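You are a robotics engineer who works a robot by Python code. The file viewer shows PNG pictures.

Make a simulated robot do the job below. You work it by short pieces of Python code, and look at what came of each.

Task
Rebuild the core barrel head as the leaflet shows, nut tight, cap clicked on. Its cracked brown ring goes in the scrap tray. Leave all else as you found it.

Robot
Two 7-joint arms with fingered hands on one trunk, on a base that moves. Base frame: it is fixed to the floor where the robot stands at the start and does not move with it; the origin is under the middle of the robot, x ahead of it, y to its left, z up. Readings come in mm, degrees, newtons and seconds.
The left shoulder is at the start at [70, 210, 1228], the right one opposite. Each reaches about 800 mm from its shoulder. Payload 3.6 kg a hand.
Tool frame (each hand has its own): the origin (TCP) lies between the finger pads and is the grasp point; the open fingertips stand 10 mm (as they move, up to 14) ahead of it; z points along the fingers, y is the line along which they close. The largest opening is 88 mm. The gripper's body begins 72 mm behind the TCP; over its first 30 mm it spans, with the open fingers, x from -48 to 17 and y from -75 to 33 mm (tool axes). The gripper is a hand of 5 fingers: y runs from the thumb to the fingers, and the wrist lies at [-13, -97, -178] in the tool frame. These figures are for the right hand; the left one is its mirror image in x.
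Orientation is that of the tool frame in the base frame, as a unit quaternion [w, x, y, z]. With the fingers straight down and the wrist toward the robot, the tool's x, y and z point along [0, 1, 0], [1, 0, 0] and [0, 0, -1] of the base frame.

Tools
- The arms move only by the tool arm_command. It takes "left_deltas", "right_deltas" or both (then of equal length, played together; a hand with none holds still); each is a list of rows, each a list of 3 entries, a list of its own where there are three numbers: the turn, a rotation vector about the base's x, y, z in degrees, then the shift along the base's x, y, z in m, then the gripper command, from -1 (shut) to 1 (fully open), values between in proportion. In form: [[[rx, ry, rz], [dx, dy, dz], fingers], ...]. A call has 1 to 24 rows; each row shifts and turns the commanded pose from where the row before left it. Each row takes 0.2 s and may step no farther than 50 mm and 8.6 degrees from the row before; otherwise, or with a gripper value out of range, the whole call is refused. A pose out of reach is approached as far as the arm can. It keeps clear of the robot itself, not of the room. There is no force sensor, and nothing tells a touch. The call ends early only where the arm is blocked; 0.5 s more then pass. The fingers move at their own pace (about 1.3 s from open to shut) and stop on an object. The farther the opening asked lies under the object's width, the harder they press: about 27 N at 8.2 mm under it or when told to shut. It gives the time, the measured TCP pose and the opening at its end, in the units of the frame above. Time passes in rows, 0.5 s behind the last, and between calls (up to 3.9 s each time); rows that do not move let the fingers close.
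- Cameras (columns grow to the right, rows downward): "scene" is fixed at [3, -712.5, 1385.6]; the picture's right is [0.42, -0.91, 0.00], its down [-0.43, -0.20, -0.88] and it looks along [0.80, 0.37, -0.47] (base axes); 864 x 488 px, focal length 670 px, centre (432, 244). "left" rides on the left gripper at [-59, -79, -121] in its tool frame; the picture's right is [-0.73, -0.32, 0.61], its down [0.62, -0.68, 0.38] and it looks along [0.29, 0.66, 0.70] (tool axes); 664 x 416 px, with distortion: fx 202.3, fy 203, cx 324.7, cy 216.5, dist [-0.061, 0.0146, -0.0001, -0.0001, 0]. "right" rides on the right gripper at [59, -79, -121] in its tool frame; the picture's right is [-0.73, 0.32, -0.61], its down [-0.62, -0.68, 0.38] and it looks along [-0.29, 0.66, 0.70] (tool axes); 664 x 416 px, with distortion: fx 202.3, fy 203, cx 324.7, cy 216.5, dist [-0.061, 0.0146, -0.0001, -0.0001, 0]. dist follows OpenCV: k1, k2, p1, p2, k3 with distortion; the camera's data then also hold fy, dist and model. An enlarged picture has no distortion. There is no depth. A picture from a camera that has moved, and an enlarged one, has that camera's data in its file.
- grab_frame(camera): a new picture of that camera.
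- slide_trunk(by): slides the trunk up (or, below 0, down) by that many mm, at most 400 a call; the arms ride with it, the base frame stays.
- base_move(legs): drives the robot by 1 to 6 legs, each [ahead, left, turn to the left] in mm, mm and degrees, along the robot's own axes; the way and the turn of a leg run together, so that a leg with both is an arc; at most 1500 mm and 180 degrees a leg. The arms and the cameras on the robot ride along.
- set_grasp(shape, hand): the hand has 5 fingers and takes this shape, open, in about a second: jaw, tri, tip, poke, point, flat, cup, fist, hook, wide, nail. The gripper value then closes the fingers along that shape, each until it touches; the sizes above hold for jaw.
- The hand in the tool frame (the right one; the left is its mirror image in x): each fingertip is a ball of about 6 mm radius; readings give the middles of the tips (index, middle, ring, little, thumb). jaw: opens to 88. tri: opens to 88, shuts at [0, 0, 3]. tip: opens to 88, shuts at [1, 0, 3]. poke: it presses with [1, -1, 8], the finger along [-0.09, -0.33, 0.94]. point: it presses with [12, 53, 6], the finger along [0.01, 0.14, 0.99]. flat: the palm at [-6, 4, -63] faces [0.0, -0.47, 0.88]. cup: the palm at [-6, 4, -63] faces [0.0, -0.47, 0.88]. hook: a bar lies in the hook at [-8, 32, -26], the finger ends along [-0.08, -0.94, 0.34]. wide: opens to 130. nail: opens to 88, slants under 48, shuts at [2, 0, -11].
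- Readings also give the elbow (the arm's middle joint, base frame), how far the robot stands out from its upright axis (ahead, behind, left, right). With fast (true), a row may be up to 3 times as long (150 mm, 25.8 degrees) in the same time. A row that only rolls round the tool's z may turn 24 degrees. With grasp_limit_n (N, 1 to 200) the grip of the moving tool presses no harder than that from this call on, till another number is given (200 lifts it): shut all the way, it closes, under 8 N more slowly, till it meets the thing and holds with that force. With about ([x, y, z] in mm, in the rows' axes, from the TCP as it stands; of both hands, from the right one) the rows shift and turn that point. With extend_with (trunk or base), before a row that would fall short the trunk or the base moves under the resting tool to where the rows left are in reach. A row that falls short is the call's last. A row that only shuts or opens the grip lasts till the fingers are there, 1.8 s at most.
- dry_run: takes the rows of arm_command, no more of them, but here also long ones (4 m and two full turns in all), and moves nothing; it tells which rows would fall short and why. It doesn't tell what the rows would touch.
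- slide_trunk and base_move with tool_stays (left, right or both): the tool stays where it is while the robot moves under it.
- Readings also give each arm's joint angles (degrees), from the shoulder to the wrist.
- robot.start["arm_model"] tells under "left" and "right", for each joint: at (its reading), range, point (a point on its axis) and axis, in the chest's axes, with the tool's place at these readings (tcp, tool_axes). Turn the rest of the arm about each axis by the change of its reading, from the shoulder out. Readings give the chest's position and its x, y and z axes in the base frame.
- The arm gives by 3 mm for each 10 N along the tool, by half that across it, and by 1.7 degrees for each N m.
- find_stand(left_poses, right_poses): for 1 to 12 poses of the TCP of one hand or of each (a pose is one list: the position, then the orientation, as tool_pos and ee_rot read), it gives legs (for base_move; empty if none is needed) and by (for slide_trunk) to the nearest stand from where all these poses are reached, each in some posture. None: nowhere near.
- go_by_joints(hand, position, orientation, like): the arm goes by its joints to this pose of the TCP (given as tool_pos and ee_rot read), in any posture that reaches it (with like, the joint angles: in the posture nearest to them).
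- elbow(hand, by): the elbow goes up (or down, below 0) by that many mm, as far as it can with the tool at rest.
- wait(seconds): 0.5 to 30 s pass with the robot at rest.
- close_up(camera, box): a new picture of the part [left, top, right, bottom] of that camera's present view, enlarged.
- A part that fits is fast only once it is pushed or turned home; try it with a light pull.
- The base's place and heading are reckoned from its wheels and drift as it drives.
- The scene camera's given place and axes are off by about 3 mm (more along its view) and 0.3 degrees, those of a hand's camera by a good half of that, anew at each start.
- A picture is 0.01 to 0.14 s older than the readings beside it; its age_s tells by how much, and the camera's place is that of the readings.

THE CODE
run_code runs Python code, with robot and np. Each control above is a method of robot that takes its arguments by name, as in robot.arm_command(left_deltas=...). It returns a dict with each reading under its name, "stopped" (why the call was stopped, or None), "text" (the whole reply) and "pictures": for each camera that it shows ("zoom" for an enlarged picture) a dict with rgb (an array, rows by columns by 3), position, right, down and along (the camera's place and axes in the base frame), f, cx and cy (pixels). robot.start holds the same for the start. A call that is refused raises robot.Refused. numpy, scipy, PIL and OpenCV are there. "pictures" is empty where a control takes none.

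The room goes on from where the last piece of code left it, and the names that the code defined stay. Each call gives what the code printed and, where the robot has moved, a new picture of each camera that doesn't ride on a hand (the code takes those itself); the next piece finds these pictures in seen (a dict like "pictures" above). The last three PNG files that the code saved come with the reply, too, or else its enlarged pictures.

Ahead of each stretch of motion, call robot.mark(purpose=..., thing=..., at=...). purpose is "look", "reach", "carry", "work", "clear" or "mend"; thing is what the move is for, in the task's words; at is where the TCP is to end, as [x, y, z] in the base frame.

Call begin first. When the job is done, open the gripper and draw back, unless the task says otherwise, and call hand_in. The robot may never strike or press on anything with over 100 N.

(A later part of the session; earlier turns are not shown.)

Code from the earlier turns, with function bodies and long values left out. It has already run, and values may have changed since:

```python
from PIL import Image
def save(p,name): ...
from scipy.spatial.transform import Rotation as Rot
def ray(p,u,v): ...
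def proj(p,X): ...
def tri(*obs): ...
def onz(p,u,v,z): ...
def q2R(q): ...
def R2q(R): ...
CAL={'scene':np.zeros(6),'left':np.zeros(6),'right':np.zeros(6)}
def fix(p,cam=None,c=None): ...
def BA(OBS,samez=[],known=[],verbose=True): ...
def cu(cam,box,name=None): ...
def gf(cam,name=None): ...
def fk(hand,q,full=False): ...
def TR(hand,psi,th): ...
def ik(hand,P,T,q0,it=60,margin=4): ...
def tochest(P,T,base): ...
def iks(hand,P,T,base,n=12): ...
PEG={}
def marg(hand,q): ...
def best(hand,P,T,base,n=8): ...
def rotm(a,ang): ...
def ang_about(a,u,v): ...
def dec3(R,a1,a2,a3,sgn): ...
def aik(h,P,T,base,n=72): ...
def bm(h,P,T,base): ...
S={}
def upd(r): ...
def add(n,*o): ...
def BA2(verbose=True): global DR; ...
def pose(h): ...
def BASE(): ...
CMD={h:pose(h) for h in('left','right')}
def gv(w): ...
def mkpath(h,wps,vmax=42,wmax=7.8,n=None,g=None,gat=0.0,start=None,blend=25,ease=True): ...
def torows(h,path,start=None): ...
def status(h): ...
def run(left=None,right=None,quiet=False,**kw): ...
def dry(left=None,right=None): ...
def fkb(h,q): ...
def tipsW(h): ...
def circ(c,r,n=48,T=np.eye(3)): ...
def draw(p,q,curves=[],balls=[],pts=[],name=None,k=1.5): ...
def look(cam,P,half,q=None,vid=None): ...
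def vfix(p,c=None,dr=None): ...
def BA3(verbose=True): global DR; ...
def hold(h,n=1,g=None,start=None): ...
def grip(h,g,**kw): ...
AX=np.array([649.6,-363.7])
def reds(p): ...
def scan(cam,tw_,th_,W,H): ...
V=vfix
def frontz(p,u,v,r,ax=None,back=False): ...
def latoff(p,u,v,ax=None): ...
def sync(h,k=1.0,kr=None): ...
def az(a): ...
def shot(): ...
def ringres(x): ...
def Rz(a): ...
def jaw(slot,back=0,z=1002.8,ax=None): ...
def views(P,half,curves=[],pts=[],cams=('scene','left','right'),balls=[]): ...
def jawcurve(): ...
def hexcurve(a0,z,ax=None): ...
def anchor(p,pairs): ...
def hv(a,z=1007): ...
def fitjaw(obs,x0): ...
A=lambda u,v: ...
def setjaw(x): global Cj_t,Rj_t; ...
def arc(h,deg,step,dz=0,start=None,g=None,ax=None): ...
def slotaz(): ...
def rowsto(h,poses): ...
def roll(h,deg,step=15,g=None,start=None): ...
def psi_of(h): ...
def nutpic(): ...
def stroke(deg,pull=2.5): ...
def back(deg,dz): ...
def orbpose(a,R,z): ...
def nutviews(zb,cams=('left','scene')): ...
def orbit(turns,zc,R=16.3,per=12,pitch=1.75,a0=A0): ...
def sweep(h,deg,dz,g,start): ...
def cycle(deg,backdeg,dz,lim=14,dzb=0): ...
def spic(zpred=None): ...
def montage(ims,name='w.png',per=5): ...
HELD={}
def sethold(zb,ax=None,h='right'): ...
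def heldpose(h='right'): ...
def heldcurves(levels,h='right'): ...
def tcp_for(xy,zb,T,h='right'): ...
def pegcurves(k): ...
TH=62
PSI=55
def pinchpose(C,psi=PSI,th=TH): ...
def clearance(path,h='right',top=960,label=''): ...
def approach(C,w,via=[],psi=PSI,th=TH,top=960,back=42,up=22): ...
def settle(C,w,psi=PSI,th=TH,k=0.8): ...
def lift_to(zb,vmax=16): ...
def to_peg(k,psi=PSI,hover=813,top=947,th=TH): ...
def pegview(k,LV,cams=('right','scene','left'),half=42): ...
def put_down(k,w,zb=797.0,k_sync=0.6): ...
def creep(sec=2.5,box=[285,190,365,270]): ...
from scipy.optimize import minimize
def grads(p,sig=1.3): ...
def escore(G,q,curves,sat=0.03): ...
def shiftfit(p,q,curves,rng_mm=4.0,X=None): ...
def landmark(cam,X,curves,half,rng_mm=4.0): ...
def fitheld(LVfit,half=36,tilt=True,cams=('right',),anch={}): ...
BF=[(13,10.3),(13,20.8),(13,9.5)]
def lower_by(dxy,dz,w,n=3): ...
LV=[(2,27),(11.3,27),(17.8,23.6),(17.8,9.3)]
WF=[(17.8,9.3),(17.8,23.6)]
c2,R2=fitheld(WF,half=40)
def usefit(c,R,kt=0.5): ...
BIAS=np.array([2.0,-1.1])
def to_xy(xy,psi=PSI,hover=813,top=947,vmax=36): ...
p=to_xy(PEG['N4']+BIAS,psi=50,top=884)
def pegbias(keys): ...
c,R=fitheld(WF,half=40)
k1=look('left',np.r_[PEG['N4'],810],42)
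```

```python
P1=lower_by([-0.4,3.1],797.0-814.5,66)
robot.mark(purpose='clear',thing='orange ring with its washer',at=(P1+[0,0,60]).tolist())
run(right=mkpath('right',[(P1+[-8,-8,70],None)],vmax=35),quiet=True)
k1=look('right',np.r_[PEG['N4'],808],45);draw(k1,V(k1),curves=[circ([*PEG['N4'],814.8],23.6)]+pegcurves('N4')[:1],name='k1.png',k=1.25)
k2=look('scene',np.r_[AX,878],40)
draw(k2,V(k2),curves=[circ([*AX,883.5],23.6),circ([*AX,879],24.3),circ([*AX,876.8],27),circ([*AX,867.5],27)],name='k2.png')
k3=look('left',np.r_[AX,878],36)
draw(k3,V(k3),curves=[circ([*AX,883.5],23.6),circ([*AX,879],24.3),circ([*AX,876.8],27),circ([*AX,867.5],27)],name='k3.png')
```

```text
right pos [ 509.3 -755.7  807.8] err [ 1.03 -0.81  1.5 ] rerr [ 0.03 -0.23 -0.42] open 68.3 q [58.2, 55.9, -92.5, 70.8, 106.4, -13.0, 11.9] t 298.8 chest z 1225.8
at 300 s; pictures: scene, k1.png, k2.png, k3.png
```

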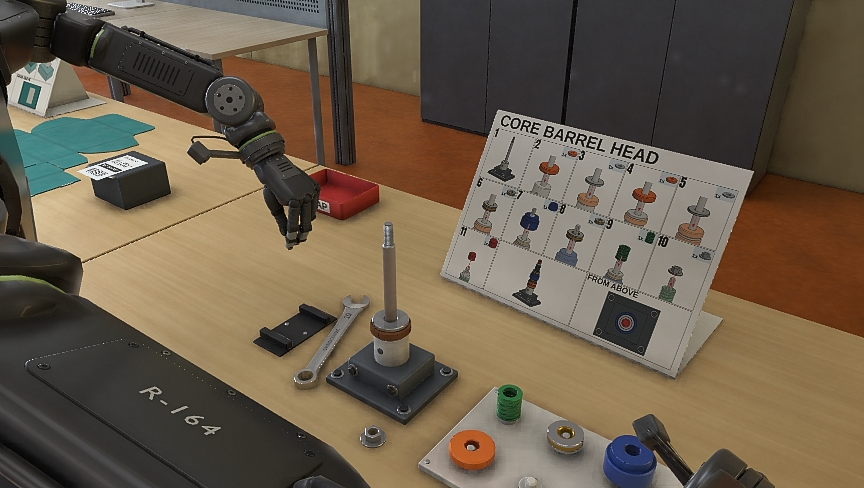

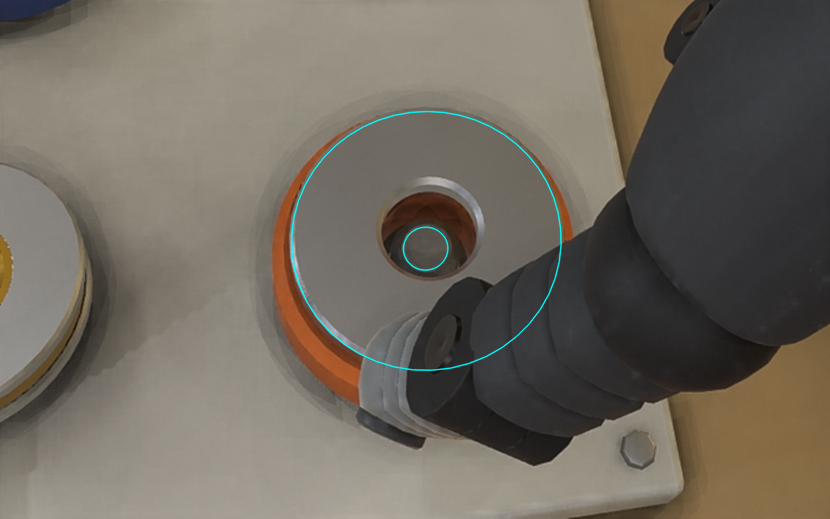

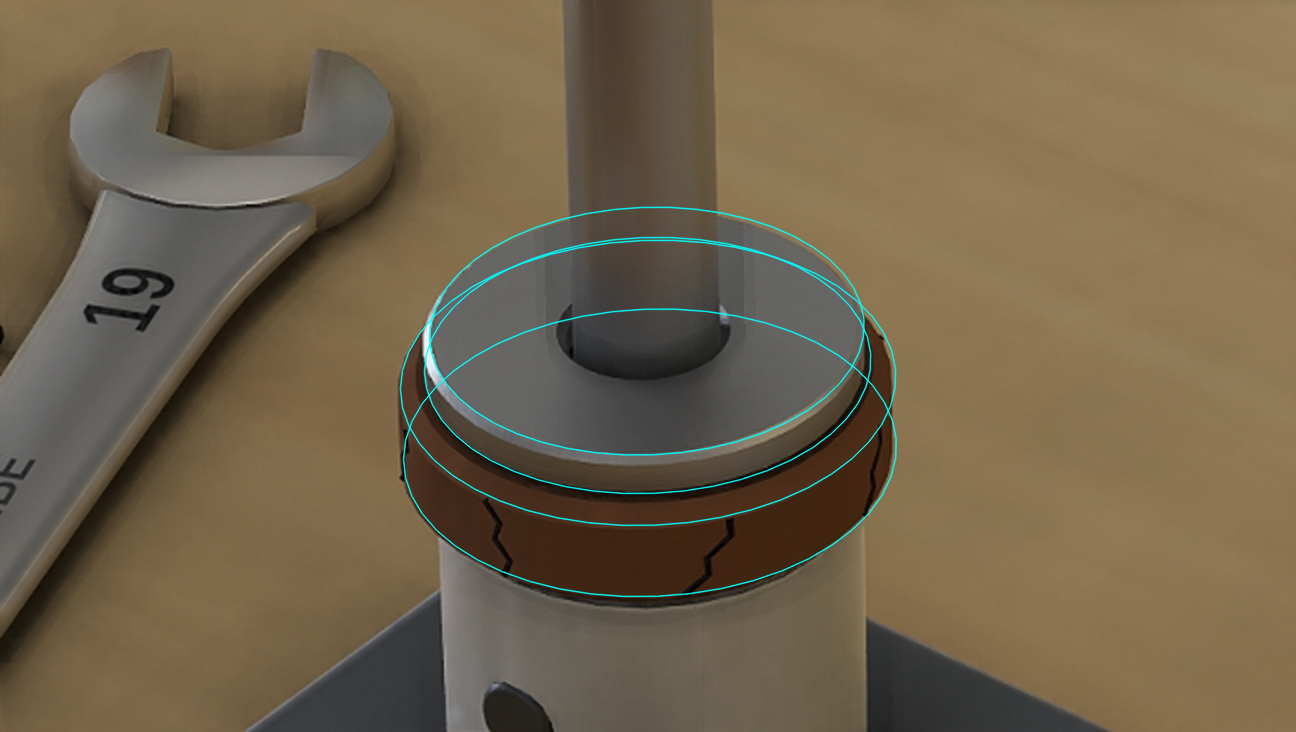

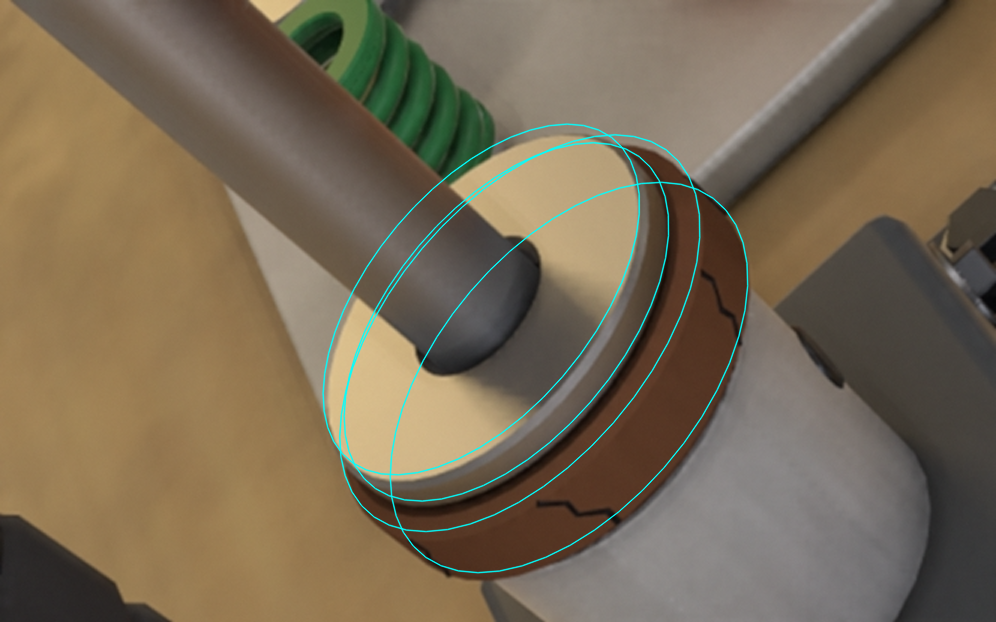

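```python
C=np.r_[AX,883.2]
sync('right',0.3,0.5)
p=approach(C,66,via=[([565,-520,915],TR('right',PSI,TH))],top=879)
robot.mark(purpose='reach',thing='lower washer',at=p[-1][0].tolist())
run(right=p);settle(C,57,k=0.5);tw=tipsW('right');print(S['right_fingertips'],tw[[0,4]])
WC=[circ([*AX,883.5],23.6),circ([*AX,879],24.3),circ([*AX,876.8],27)]
def anchored(cam,X,half,curves,rng=3):
    p=look(cam,X,half);r,d,sc=shiftfit(p,V(p),curves,rng,X);print(cam,'anchor shift',d,round(sc,2));return p,r
pl_,ql=anchored('left',np.r_[AX,884],42,WC[:1]);draw(pl_,ql,curves=WC[:1],balls=tw[[0,4]],name='v_left.png',k=2)
pr_,qr=anchored('right',np.r_[AX,884],44,WC[:1]);draw(pr_,V(pr_),curves=WC[:1],balls=tw[[0,4]],name='v_right.png',k=1.5)
```

```text
clear  {'cam': 50, 'brk': 68, 'wrist': 80, 'base': 54, 'body': 25, 'palm': 8, 'thenar': 29, 'thumb': 5, 'index': 5}
right pos [ 647.7 -364.3  885.8] err [-0.99  0.7   0.05] rerr [-0.13 -0.11 -0.17] open 68.3 q [59.0, 21.3, -90.8, 103.8, 18.4, -61.4, 107.0] t 304.3 chest z 1227.7
pinch point off by [-1.88  0.29 -0.66]
[[0.2, 30.3, 4.0], [-7.0, -3.2, -40.5], [-20.8, -5.2, -47.2], [-29.9, -6.7, -53.1], [0.1, -34.1, 2.9]] [[ 672.74 -380.5   881.74]
 [ 619.78 -343.86  882.5 ]]
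left anchor shift [ 0.62 -0.63] 0.59
right anchor shift [-0.57 -0.07] 0.47
at 305 s; pictures: scene, v_left.png, v_right.png
```

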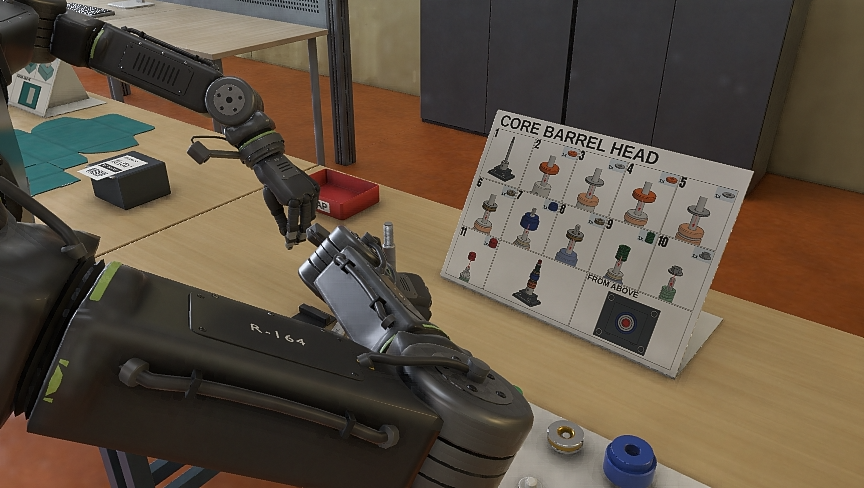

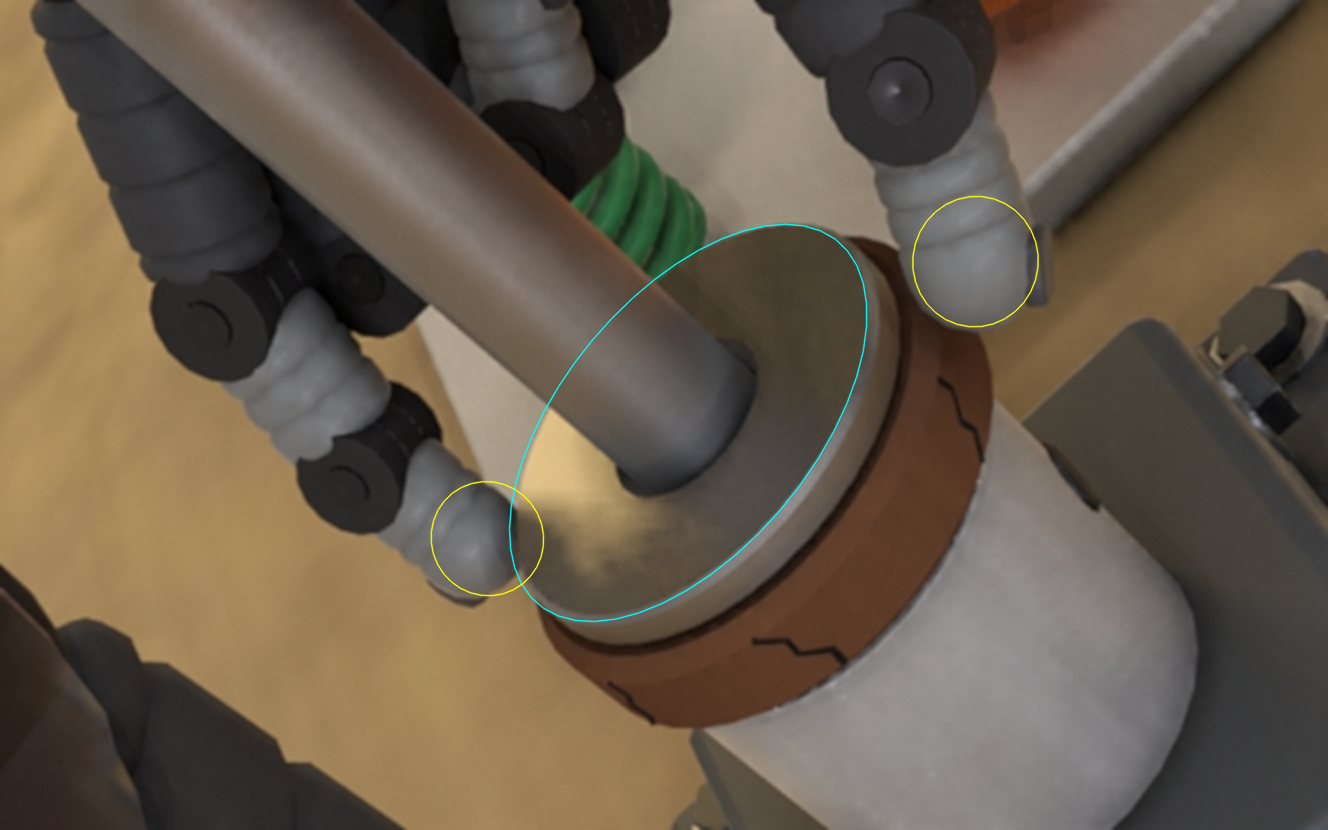

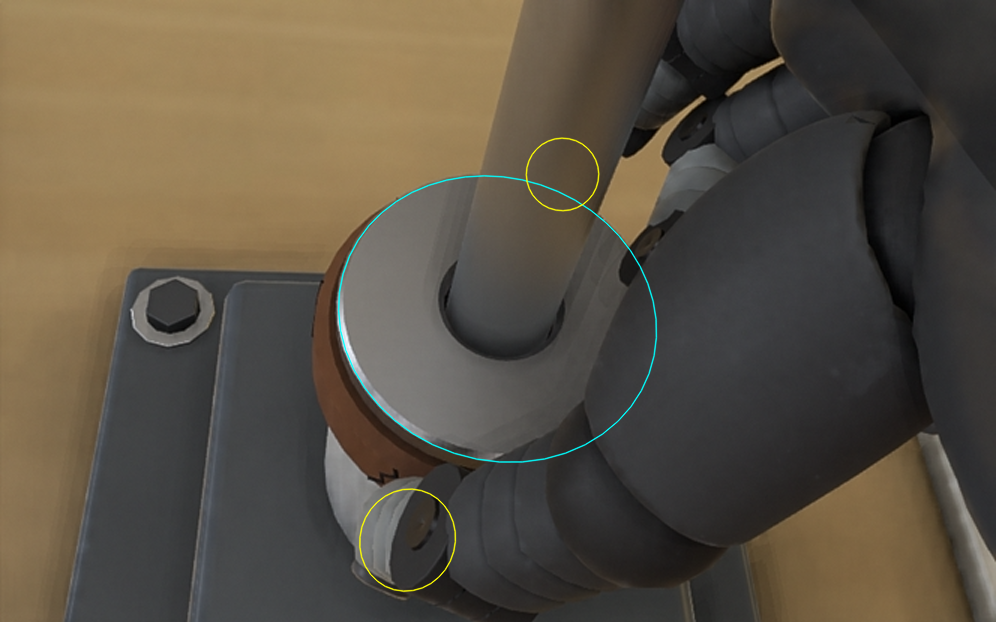

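```python
run(right=mkpath('right',[(CMD['right'][0]+[1.6,-0.4,0.7],None)],n=1))
grip('right',-1,grasp_limit_n=10);sethold(879);print(tipsW('right')[[0,4]])
run(right=lift_to(888,vmax=3));print(S['right_fingertips'])
tw=tipsW('right');LV=[(0,24.3),(4.5,23.6),(4.5,9.3)]
vw=views(np.r_[AX,884],42,curves=heldcurves(LV[1:2]),cams=('left','right'))
```

```text
right pos [ 649.6 -366.7  886.5] err [-0.69 -1.3   0.05] rerr [-0.14 -0.08 -0.22] open 59.1 q [59.1, 21.1, -90.6, 103.2, 18.7, -61.0, 106.7] t 305.8 chest z 1227.7
right pos [ 649.6 -365.6  888.4] err [-0.69 -0.2   1.95] rerr [-0.12 -0.36 -0.22] open 34.7 q [59.4, 21.2, -90.4, 103.4, 18.9, -61.1, 106.6] t 307.4 chest z 1228.1
[[1.4, 20.9, 3.2], [-7.8, -2.7, -44.5], [-21.5, -5.8, -50.0], [-30.3, -8.1, -55.0], [1.9, -23.3, 2.2]]
bottom centre in tool [-3.06 -1.15  9.02]
[[ 668.27 -375.42  886.37]
 [ 632.13 -349.95  887.21]]
right pos [ 650.8 -365.2  894.3] err [ 0.51  0.2  -1.15] rerr [-0.07 -0.21 -0.18] open 30.6 q [59.9, 21.3, -90.0, 104.1, 19.8, -62.0, 106.2] t 308.8 chest z 1227.6
[[-0.4, 19.8, 2.6], [-6.2, -2.1, -49.9], [-21.2, -4.2, -54.8], [-30.8, -4.9, -58.4], [-0.3, -23.2, 2.3]]
at 309 s; pictures: scene, v_left.png, v_right.png
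```

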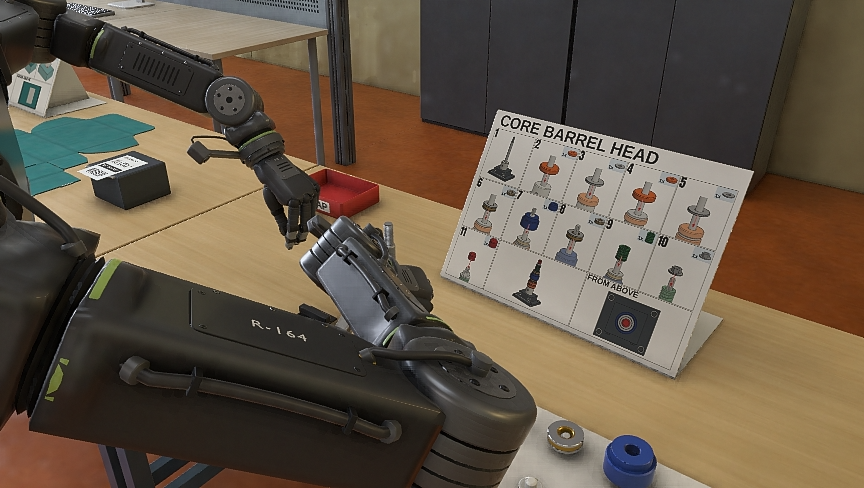

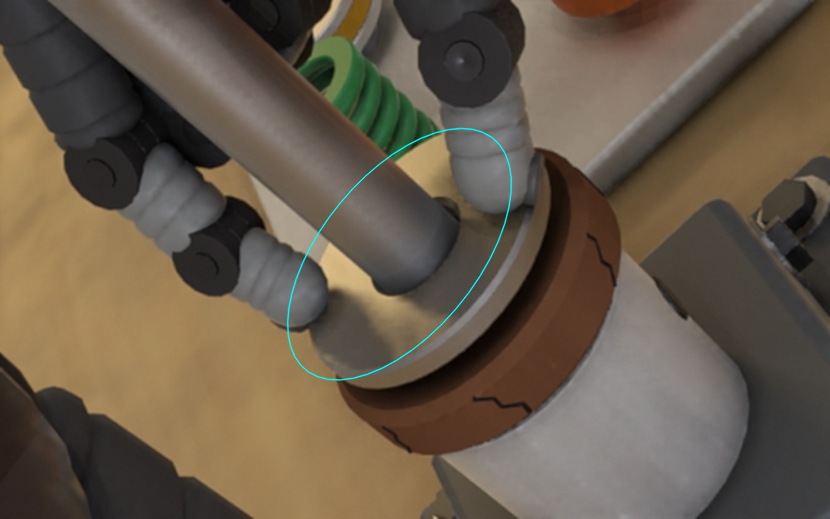

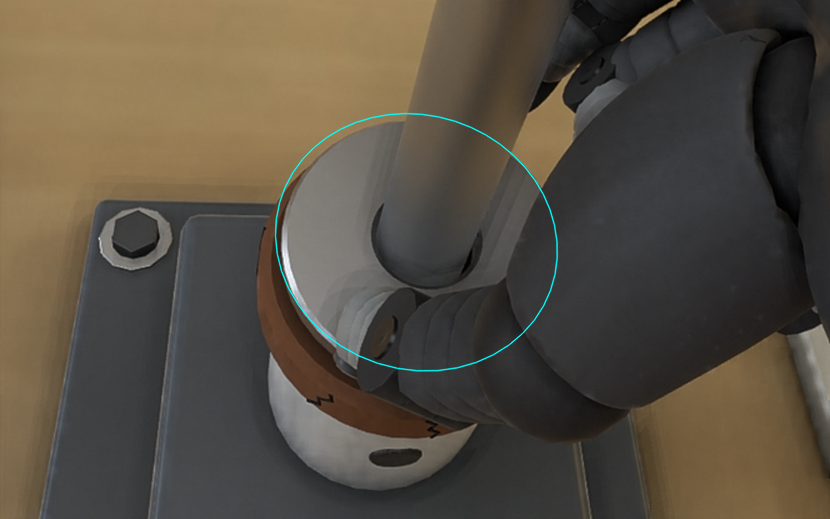

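```python
upd(robot.wait(seconds=0.6));print(S['right_opening'],S['right_fingertips'],S['right_tool_pos'])
k1=look('left',np.r_[AX,886],34);draw(k1,V(k1),name='k1.png',k=2)
```

```text
31.2 [[0.9, 19.8, 2.6], [-6.2, -2.1, -49.9], [-21.2, -4.2, -54.8], [-30.8, -4.9, -58.4], [-0.3, -23.2, 2.3]] [650.8, -365.2, 894.3]
at 309 s; pictures: scene, k1.png
```

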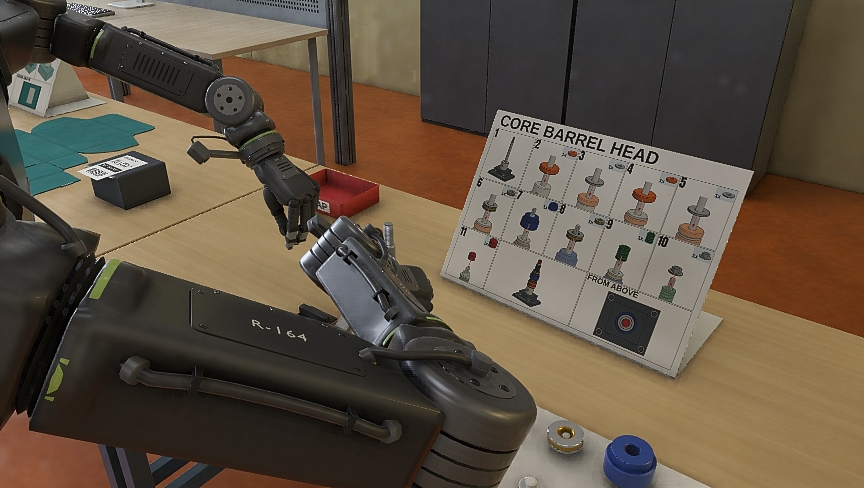

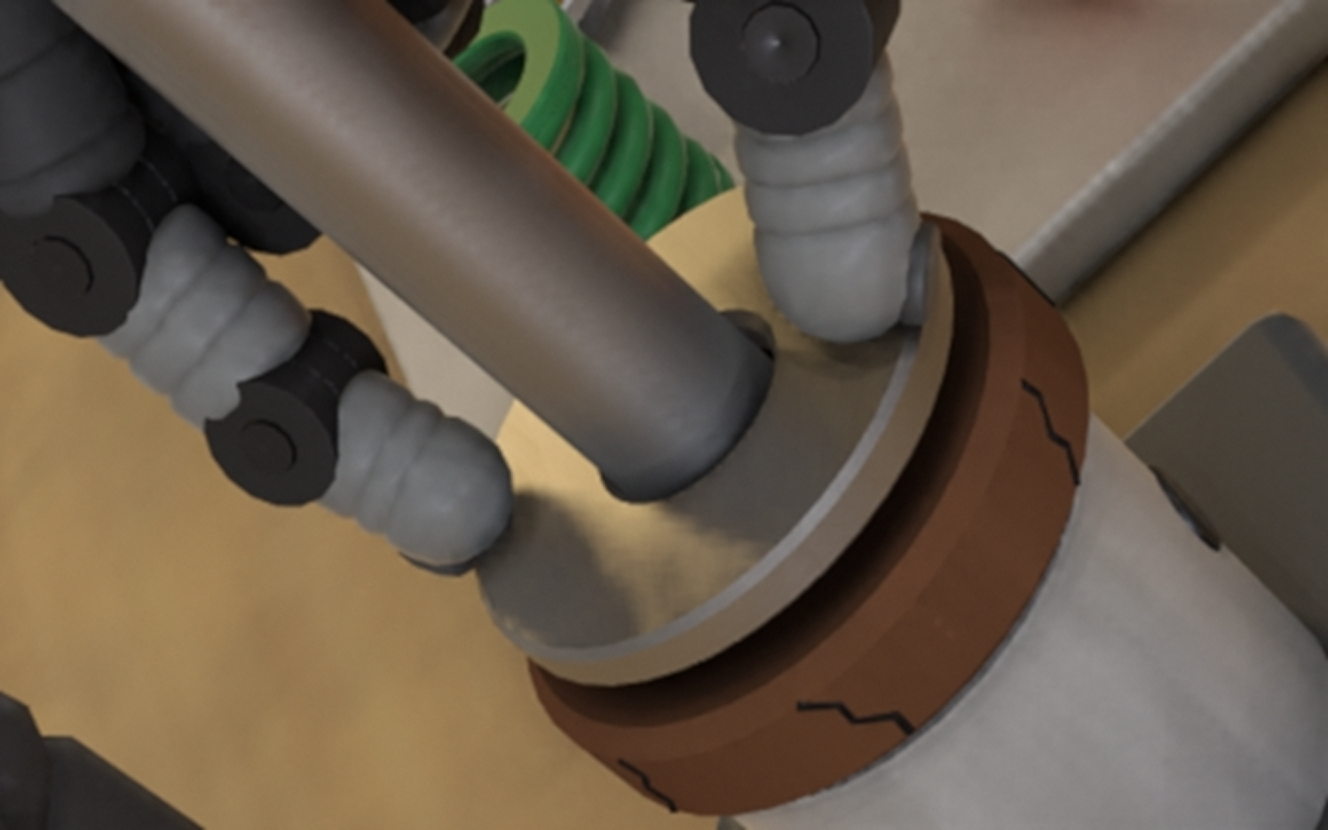

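```python
T=pose('right')[1];HELD['right']=(HELD['right'][0]+T.T@[0,0,-2.7],HELD['right'][1])
robot.mark(purpose='carry',thing='lower washer',at=[*PEG['N1'],823])
run(right=lift_to(1008,vmax=12));print(S['right_fingertips'])
k1=look('left',heldpose()[0]+[0,0,5],36);draw(k1,V(k1),name='k1.png',k=2)
WF1=[(4.5,9.3),(4.5,23.6)]
if S['right_opening']>25: c,R=fitheld(WF1,half=40)
```

```text
right pos [ 651.4 -367.  1020.9] err [ 1.11 -1.6  -0.35] rerr [-0.07 -0.21 -0.18] open 30.2 q [76.3, 22.4, -85.8, 113.9, 37.6, -72.2, 106.4] t 312.3 chest z 1225.6
[[0.3, 19.2, 3.0], [-6.2, -2.1, -49.9], [-21.2, -4.2, -54.8], [-30.8, -4.9, -58.4], [-0.3, -23.2, 2.3]]
held fit: shift [-0.43  0.44  0.41] tilt [-2.05  1.31] score 0.53
at 312 s; pictures: scene, k1.png, h_right.png
```

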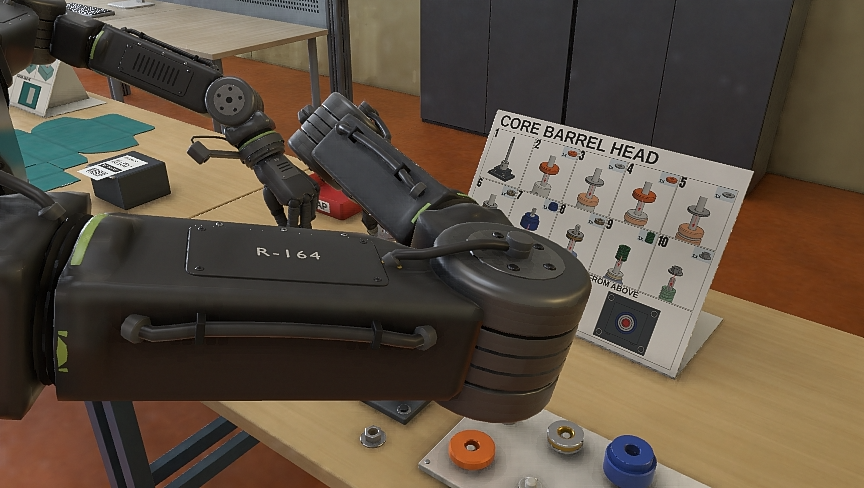

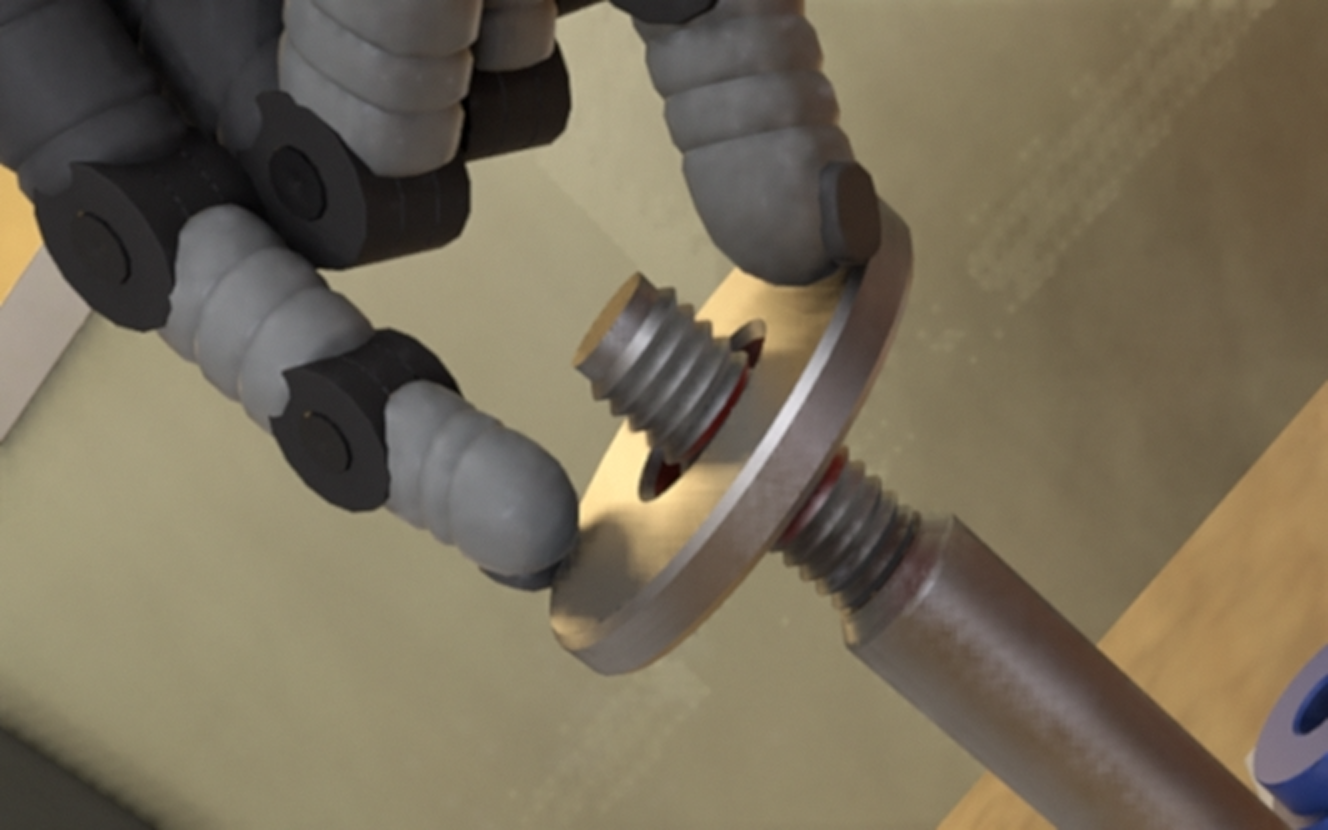

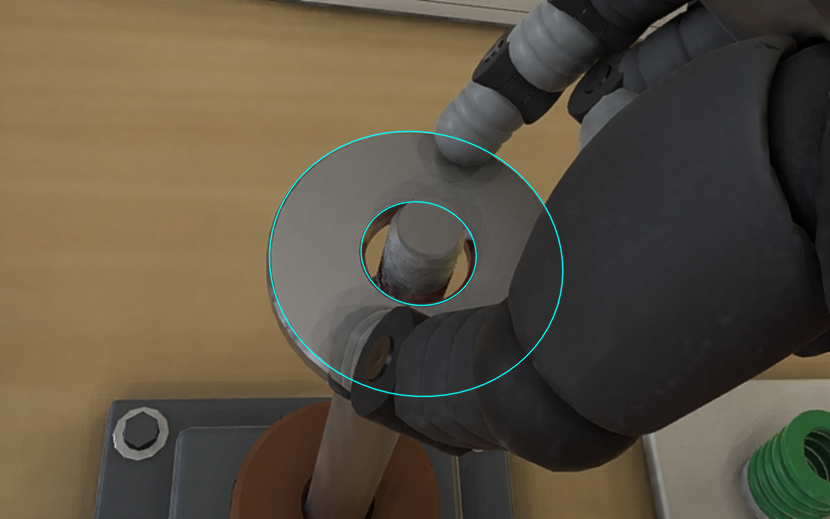

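```python
usefit(c,R,0.3)
X=np.r_[PEG['N1'],810.4];cs=[circ(X,9.2),circ(X,25)]
p_,r_,uv,d,sc=landmark('scene',X,cs,32);RING1=onz(V(p_),*uv,810.4);print(RING1-X,sc);draw(p_,r_,curves=cs,name='k1.png',k=1)
run(right=lift_to(1029,vmax=9),quiet=True);sync('right',0.4,0.5)
T=CMD['right'][1];P1,_=tcp_for(RING1[:2]+[1.5,-0.5],816,T);P0=CMD['right'][0]
p=mkpath('right',[(P0+[-30,-55,0],T),(P1+[12,20,110],T),(P1+[0,0,25],T),(P1,T)],vmax=30);clearance(p,top=879)
run(right=p);print(S['right_fingertips'])
if S['right_opening']>25:
    c,R=fitheld(WF1,half=42);print(c[:2]-RING1[:2],c[2]);o=pegbias([('F2','pin'),('N2','empty'),('N3','pin')])
    k1=look('left',np.r_[PEG['N1'],812],42);draw(k1,V(k1),name='k1.png',k=1.5)
```

```text
[ 0.68 -0.71  0.  ] 0.5930946855824302
clear  {'cam': 140, 'brk': 158, 'wrist': 168, 'base': 127, 'body': 85, 'palm': 58, 'thenar': 82, 'thumb': 11, 'index': 12}
right pos [ 558.  -522.7  828.8] err [-1.07 -0.73  1.12] rerr [0.2  0.11 0.15] open 30.2 q [57.0, 48.2, -95.5, 105.6, 16.7, -36.0, 102.9] t 316.3 chest z 1226.3
[[0.3, 19.2, 3.0], [-6.2, -2.1, -49.9], [-21.2, -4.2, -54.8], [-30.8, -4.9, -58.4], [0.0, -22.6, 2.0]]
held fit: shift [-0.59  0.02 -0.36] tilt [-3.31  2.5 ] score 0.53
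[-0.38 -1.44] 816.788633274531
F2 0.14 [-4.9   3.23]
N2 0.21 [-1.8   4.71]
N3 0.17 [-3.78 -2.17]
at 316 s; pictures: scene, h_right.png, w.png, k1.png
```

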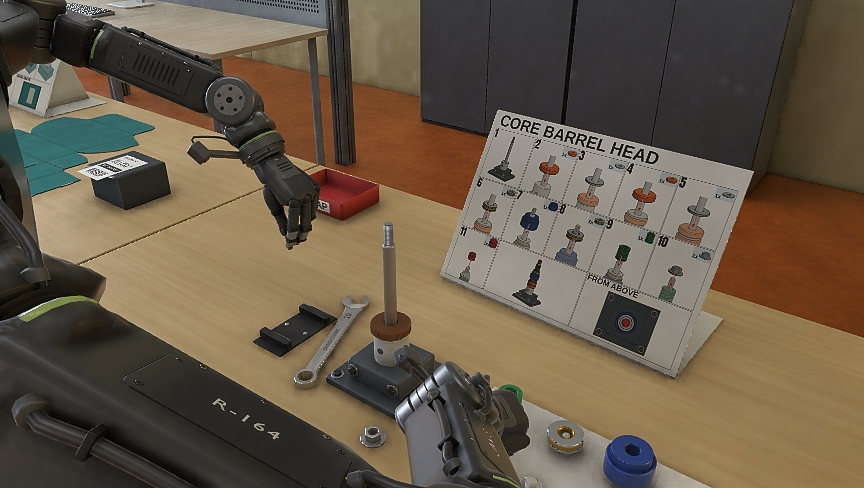

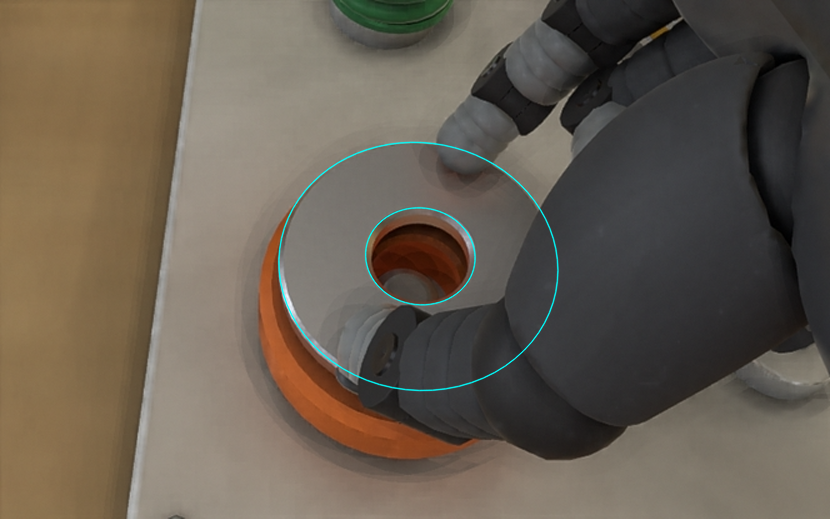

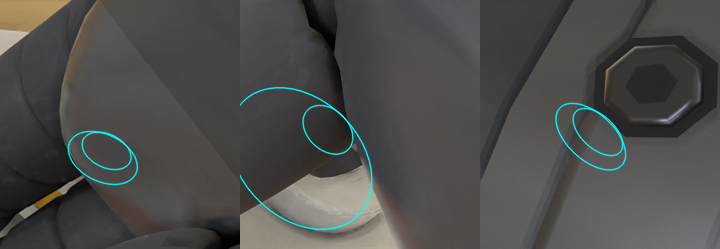

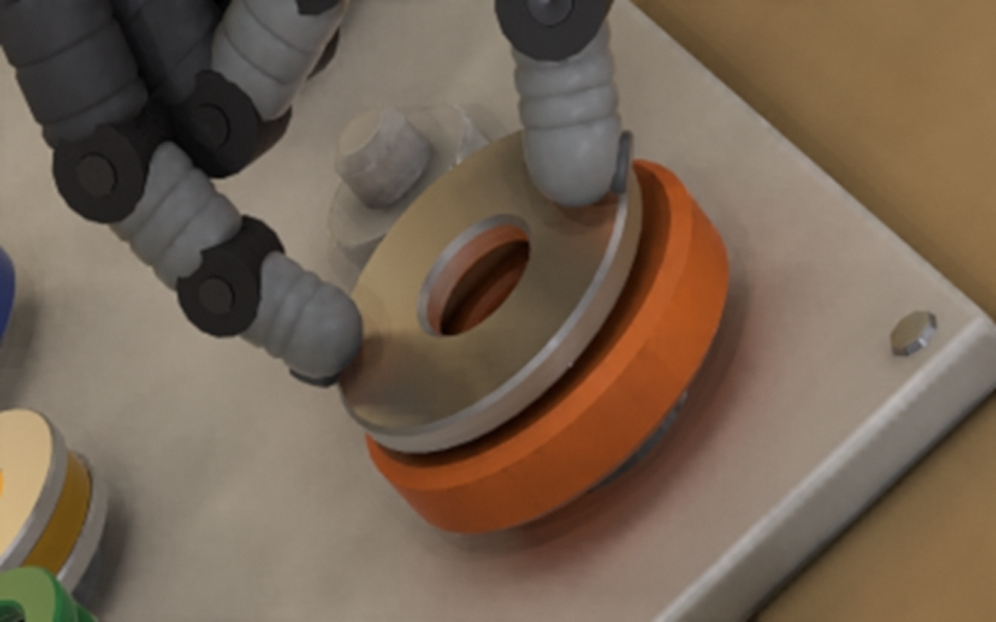

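```python
import inspect
print(BF,WF,WF1,CAL)
C=np.r_[RING1[:2],812]
cv=[circ([*RING1[:2],810.4],27),circ([*RING1[:2],797],27)]
views(C,45,curves=cv+heldcurves([(0,24.3),(4.5,24.3)]),cams=('right','left','scene'))
```

```text
[(13, 10.3), (13, 20.8), (13, 9.5)] [(17.8, 9.3), (17.8, 23.6)] [(4.5, 9.3), (4.5, 23.6)] {'scene': array([ 1.25,  0.72,  2.59, -0.03,  0.19, -0.35]), 'left': array([ 0.32, -1.46,  0.3 , -0.05, -0.03, -0.32]), 'right': array([-0.41, -0.57, -6.22, -0.14,  0.04,  0.03])}
at 316 s; pictures: v_right.png, v_left.png, v_scene.png
```

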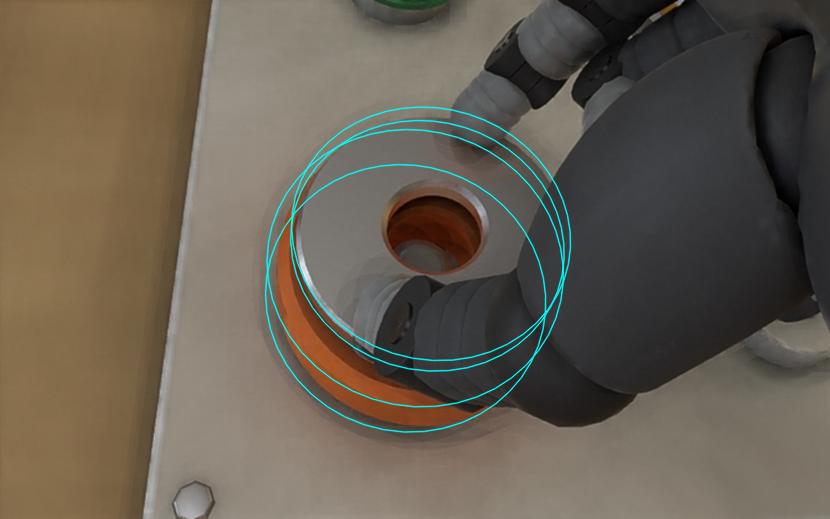

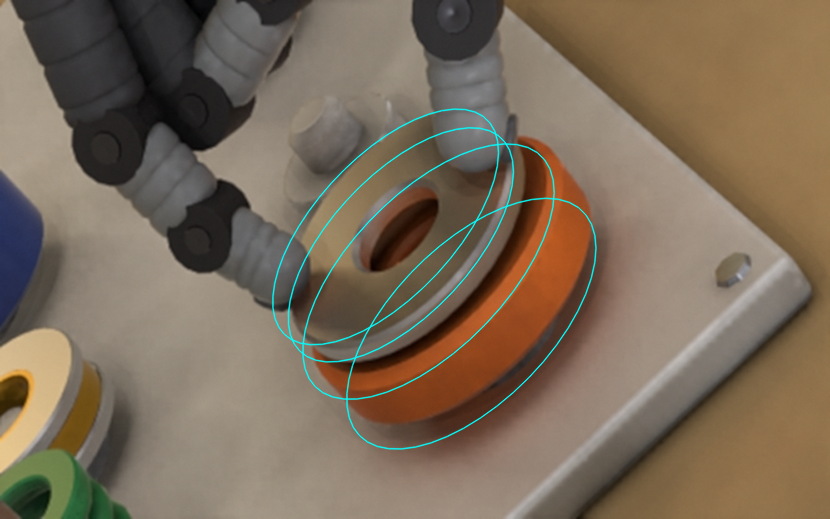

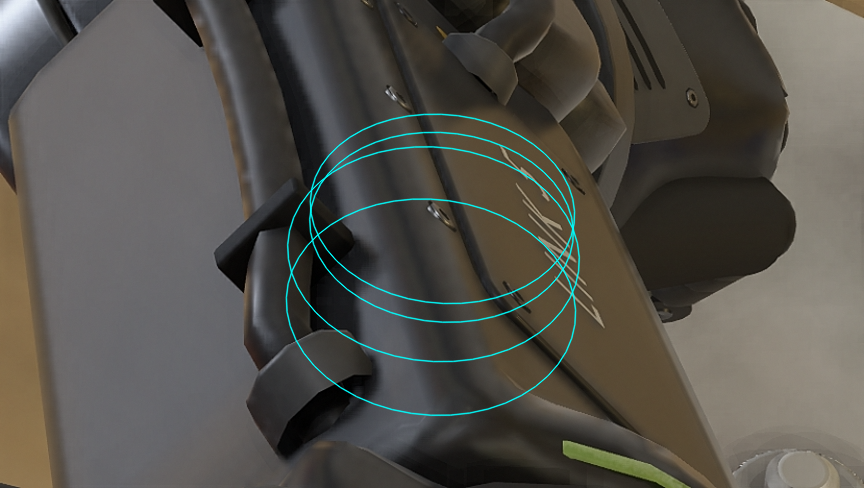

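```python
c0,R0=heldpose();print(c0,R0[:,2])
def arcs_facing(q,c,r,R=np.eye(3),span=90,n=40):
    d=q['position']-c;a0=np.arctan2(d[1],d[0]);a=a0+np.radians(np.linspace(-span,span,n))
    return np.array(c)+np.c_[r*np.cos(a),r*np.sin(a),0*a]@R.T
res={}
for cam in ('right','left'):
    p=look(cam,np.r_[RING1[:2],812],42);q=V(p)
    rc=[arcs_facing(q,np.r_[RING1[:2],809.2],27,span=100),arcs_facing(q,np.r_[RING1[:2],798.2],27,span=70),arcs_facing(q,np.r_[RING1[:2],810.4],25.8,span=100)]
    r1,d1,s1=shiftfit(p,q,rc,5)
    wc=[circ(c0+R0@[0,0,4.5],9.3,48,R0),circ(c0+R0@[0,0,4.5],23.6,48,R0),arcs_facing(q,c0+R0@[0,0,0.5],24.3,R0,span=70)]
    r2,d2,s2=shiftfit(p,q,wc,5)
    print(cam,d1,s1,d2,s2,'rel',d2-d1,'right',q['right'],'down',q['down'])
    a=draw(p,r1,curves=rc,k=1.0);b=draw(p,r2,curves=wc,k=1.0)
    Image.fromarray(np.hstack([a,b])).save(f'f_{cam}.png');res[cam]=(d2-d1,q)
A=np.array([v for cam in res for v in (res[cam][1]['right'],res[cam][1]['down'])]);b=np.concatenate([res[c][0] for c in res])
x=np.linalg.lstsq(A,b,rcond=None);print('washer true - model',x[0],x[1],' => washer bottom centre rel ring top',c0+x[0]-RING1)
```

```text
[ 557.39 -520.46  817.13] [0.01 0.01 1.  ]
right [ 2.31 -0.77] 0.4494913880939347 [0.56 0.71] 0.4580560494363301 rel [-1.75  1.48] right [-0.27 -0.94  0.2 ] down [-0.77  0.09 -0.63]
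left [-0.06 -3.44] 0.6162690585510414 [2.77 0.64] 0.6434946062530851 rel [2.82 4.08] right [-0.66  0.43 -0.61] down [ 0.74  0.54 -0.41]
washer true - model [ 2.06  0.35 -5.64] [0.64]  => washer bottom centre rel ring top [ 2.46 -0.84  1.1 ]
at 316 s; pictures: f_right.png, f_left.png
```

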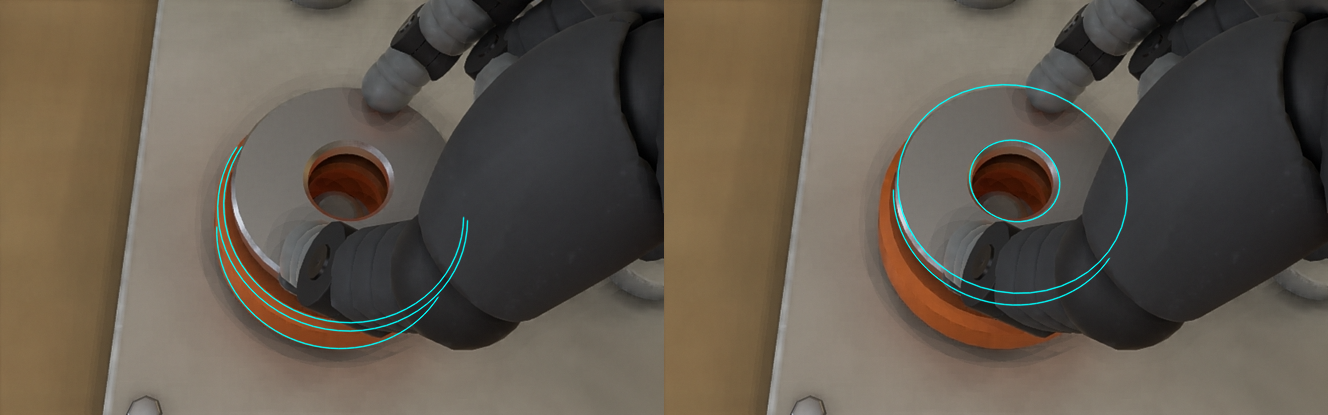

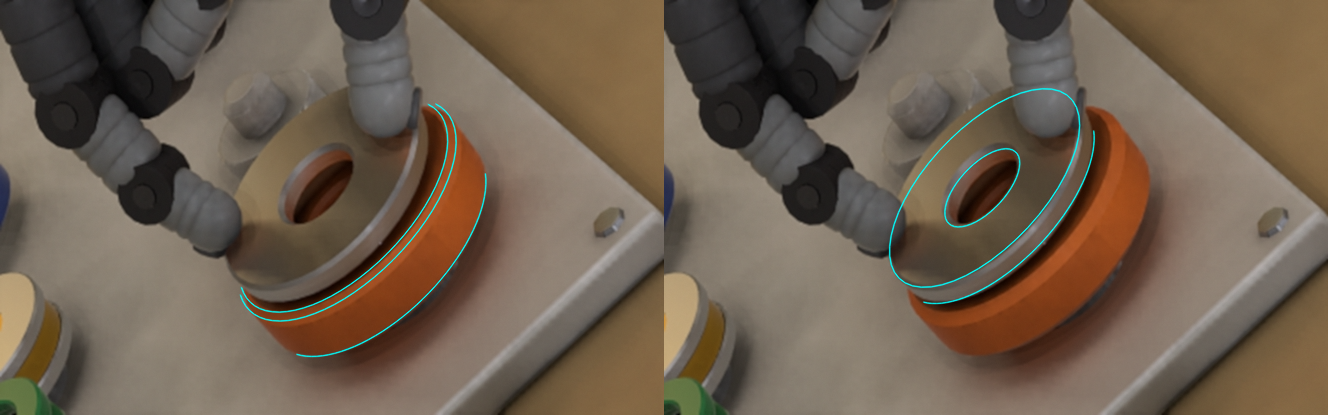

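```python
data=[]
for cam in ('right','left'):
    p=look(cam,np.r_[RING1[:2],812],36);q=V(p)
    rc=[arcs_facing(q,np.r_[RING1[:2],808.8],27,span=100),arcs_facing(q,np.r_[RING1[:2],798.6],27,span=70),arcs_facing(q,np.r_[RING1[:2],810.4],25.4,span=100)]
    r1,d1,s1=shiftfit(p,q,rc,5);print(cam,d1,s1)
    data.append((p,r1,grads(p),rc))
def wm(x):
    R=Rot.from_rotvec(np.radians([x[3],x[4],0])).as_matrix();return RING1+x[:3],R
def wcur(x,q):
    c,R=wm(x);return [circ(c+R@[0,0,4.5],9.3,48,R),circ(c+R@[0,0,4.5],23.6,72,R),arcs_facing(q,c+R@[0,0,0.6],24.3,R,span=70),arcs_facing(q,c+R@[0,0,3.8],24.3,R,span=70)]
def cost(x): return -sum(escore(G,q,wcur(x,q)) for p,q,G,_ in data)
best=None
rng=np.random.default_rng(0)
for i in range(40):
    x0=np.array([2.4,-0.8,2.5,0,0])+rng.normal(size=5)*[1,1,1.5,4,4]
    s=minimize(cost,x0,method='Nelder-Mead',options=dict(xatol=.03,fatol=1e-4,maxfev=400,initial_simplex=x0+np.r_[np.zeros((1,5)),np.diag([.5,.5,.6,2,2])]))
    if best is None or s.fun<best.fun: best=s
print(best.x,best.fun)
for p,q,G,rc in data:
    a=draw(p,q,curves=wcur(best.x,q)+rc,k=1.0);Image.fromarray(np.hstack([a,p['rgb']])).save('f_'+p['cam']+'.png')
```

```text
right [ 2.05 -0.46] 0.49446723508649676
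left [ 0.32 -2.67] 0.6549913175066518
[ 0.68  0.06  4.01 -3.5   2.67] -1.1048883901057729
at 316 s; pictures: f_right.png, f_left.png
```

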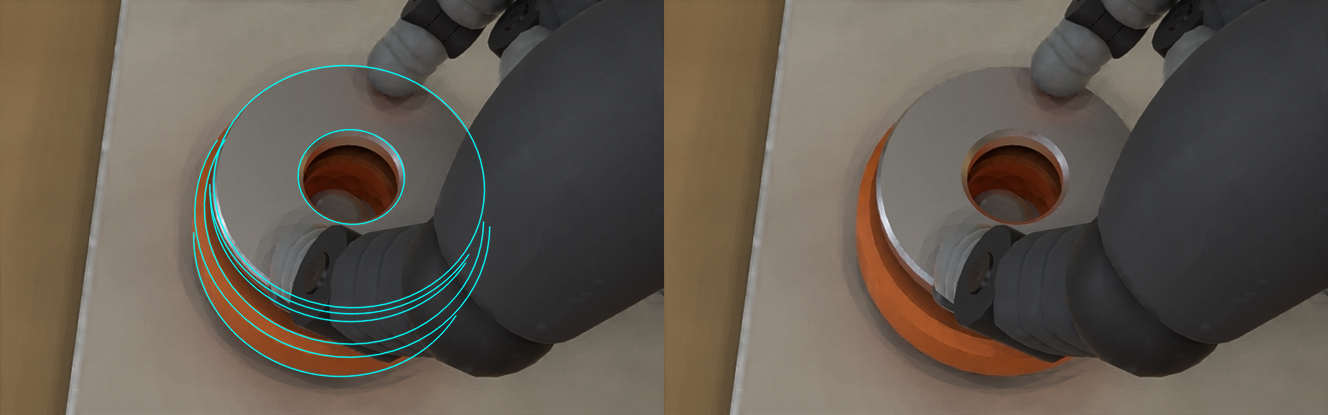

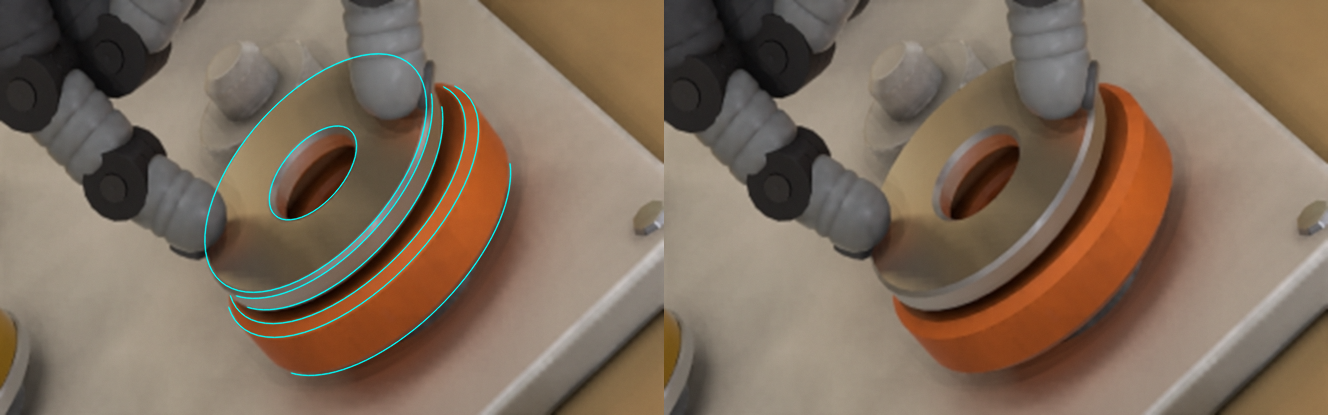

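```python
robot.mark(purpose='carry',thing='washer',at=list(CMD['right'][0]+[-0.6,0,-3.9]))
lower_by((-0.6,0),-3.9,70,n=2)
def ringwasher(xy,cams=('right','left'),zt=810.4):
    data=[]
    for cam in cams:
        p=look(cam,np.r_[xy[:2],zt],38);q=V(p)
        rc=[arcs_facing(q,np.r_[xy[:2],zt-1.6],27,span=100),arcs_facing(q,np.r_[xy[:2],zt-11.8],27,span=70),arcs_facing(q,np.r_[xy[:2],zt],25.4,span=100)]
        r1,d1,s1=shiftfit(p,q,rc,5);print(cam,d1,s1);data.append((p,r1,grads(p),rc))
    def wc(x,q):
        c=np.r_[xy[0]+x[0],xy[1]+x[1],zt];return [circ(c+[0,0,4.5],9.3),circ(c+[0,0,4.5],23.6,72),arcs_facing(q,c+[0,0,3.8],24.3,span=70)]
    g=np.arange(-4,4.1,0.25);M=np.array([[sum(escore(G,q,wc((a,b),q)) for p,q,G,_ in data) for a in g] for b in g]);i,j=np.unravel_index(M.argmax(),M.shape);x=(g[j],g[i]);print('washer off ring',x,M.max())
    for p,q,G,rc in data: Image.fromarray(np.hstack([draw(p,q,curves=wc(x,q)+rc,k=1.0),p['rgb']])).save('f_'+p['cam']+'.png')
    return x
ringwasher(RING1)
```

```text
right pos [ 558.5 -522.3  824.6] err [ 0.03 -0.33  0.82] rerr [ 0.06 -0.05 -0.06] open 72.2 q [56.5, 47.8, -95.3, 104.9, 16.3, -35.8, 103.0] t 318.2 chest z 1226.3
right [ 2.37 -1.77] 0.3047306268424715
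left [ 0.44 -2.79] 0.6503720803619151
washer off ring (np.float64(1.25), np.float64(-0.5)) 1.032138648885406
at 318 s; pictures: scene, f_right.png, f_left.png
```

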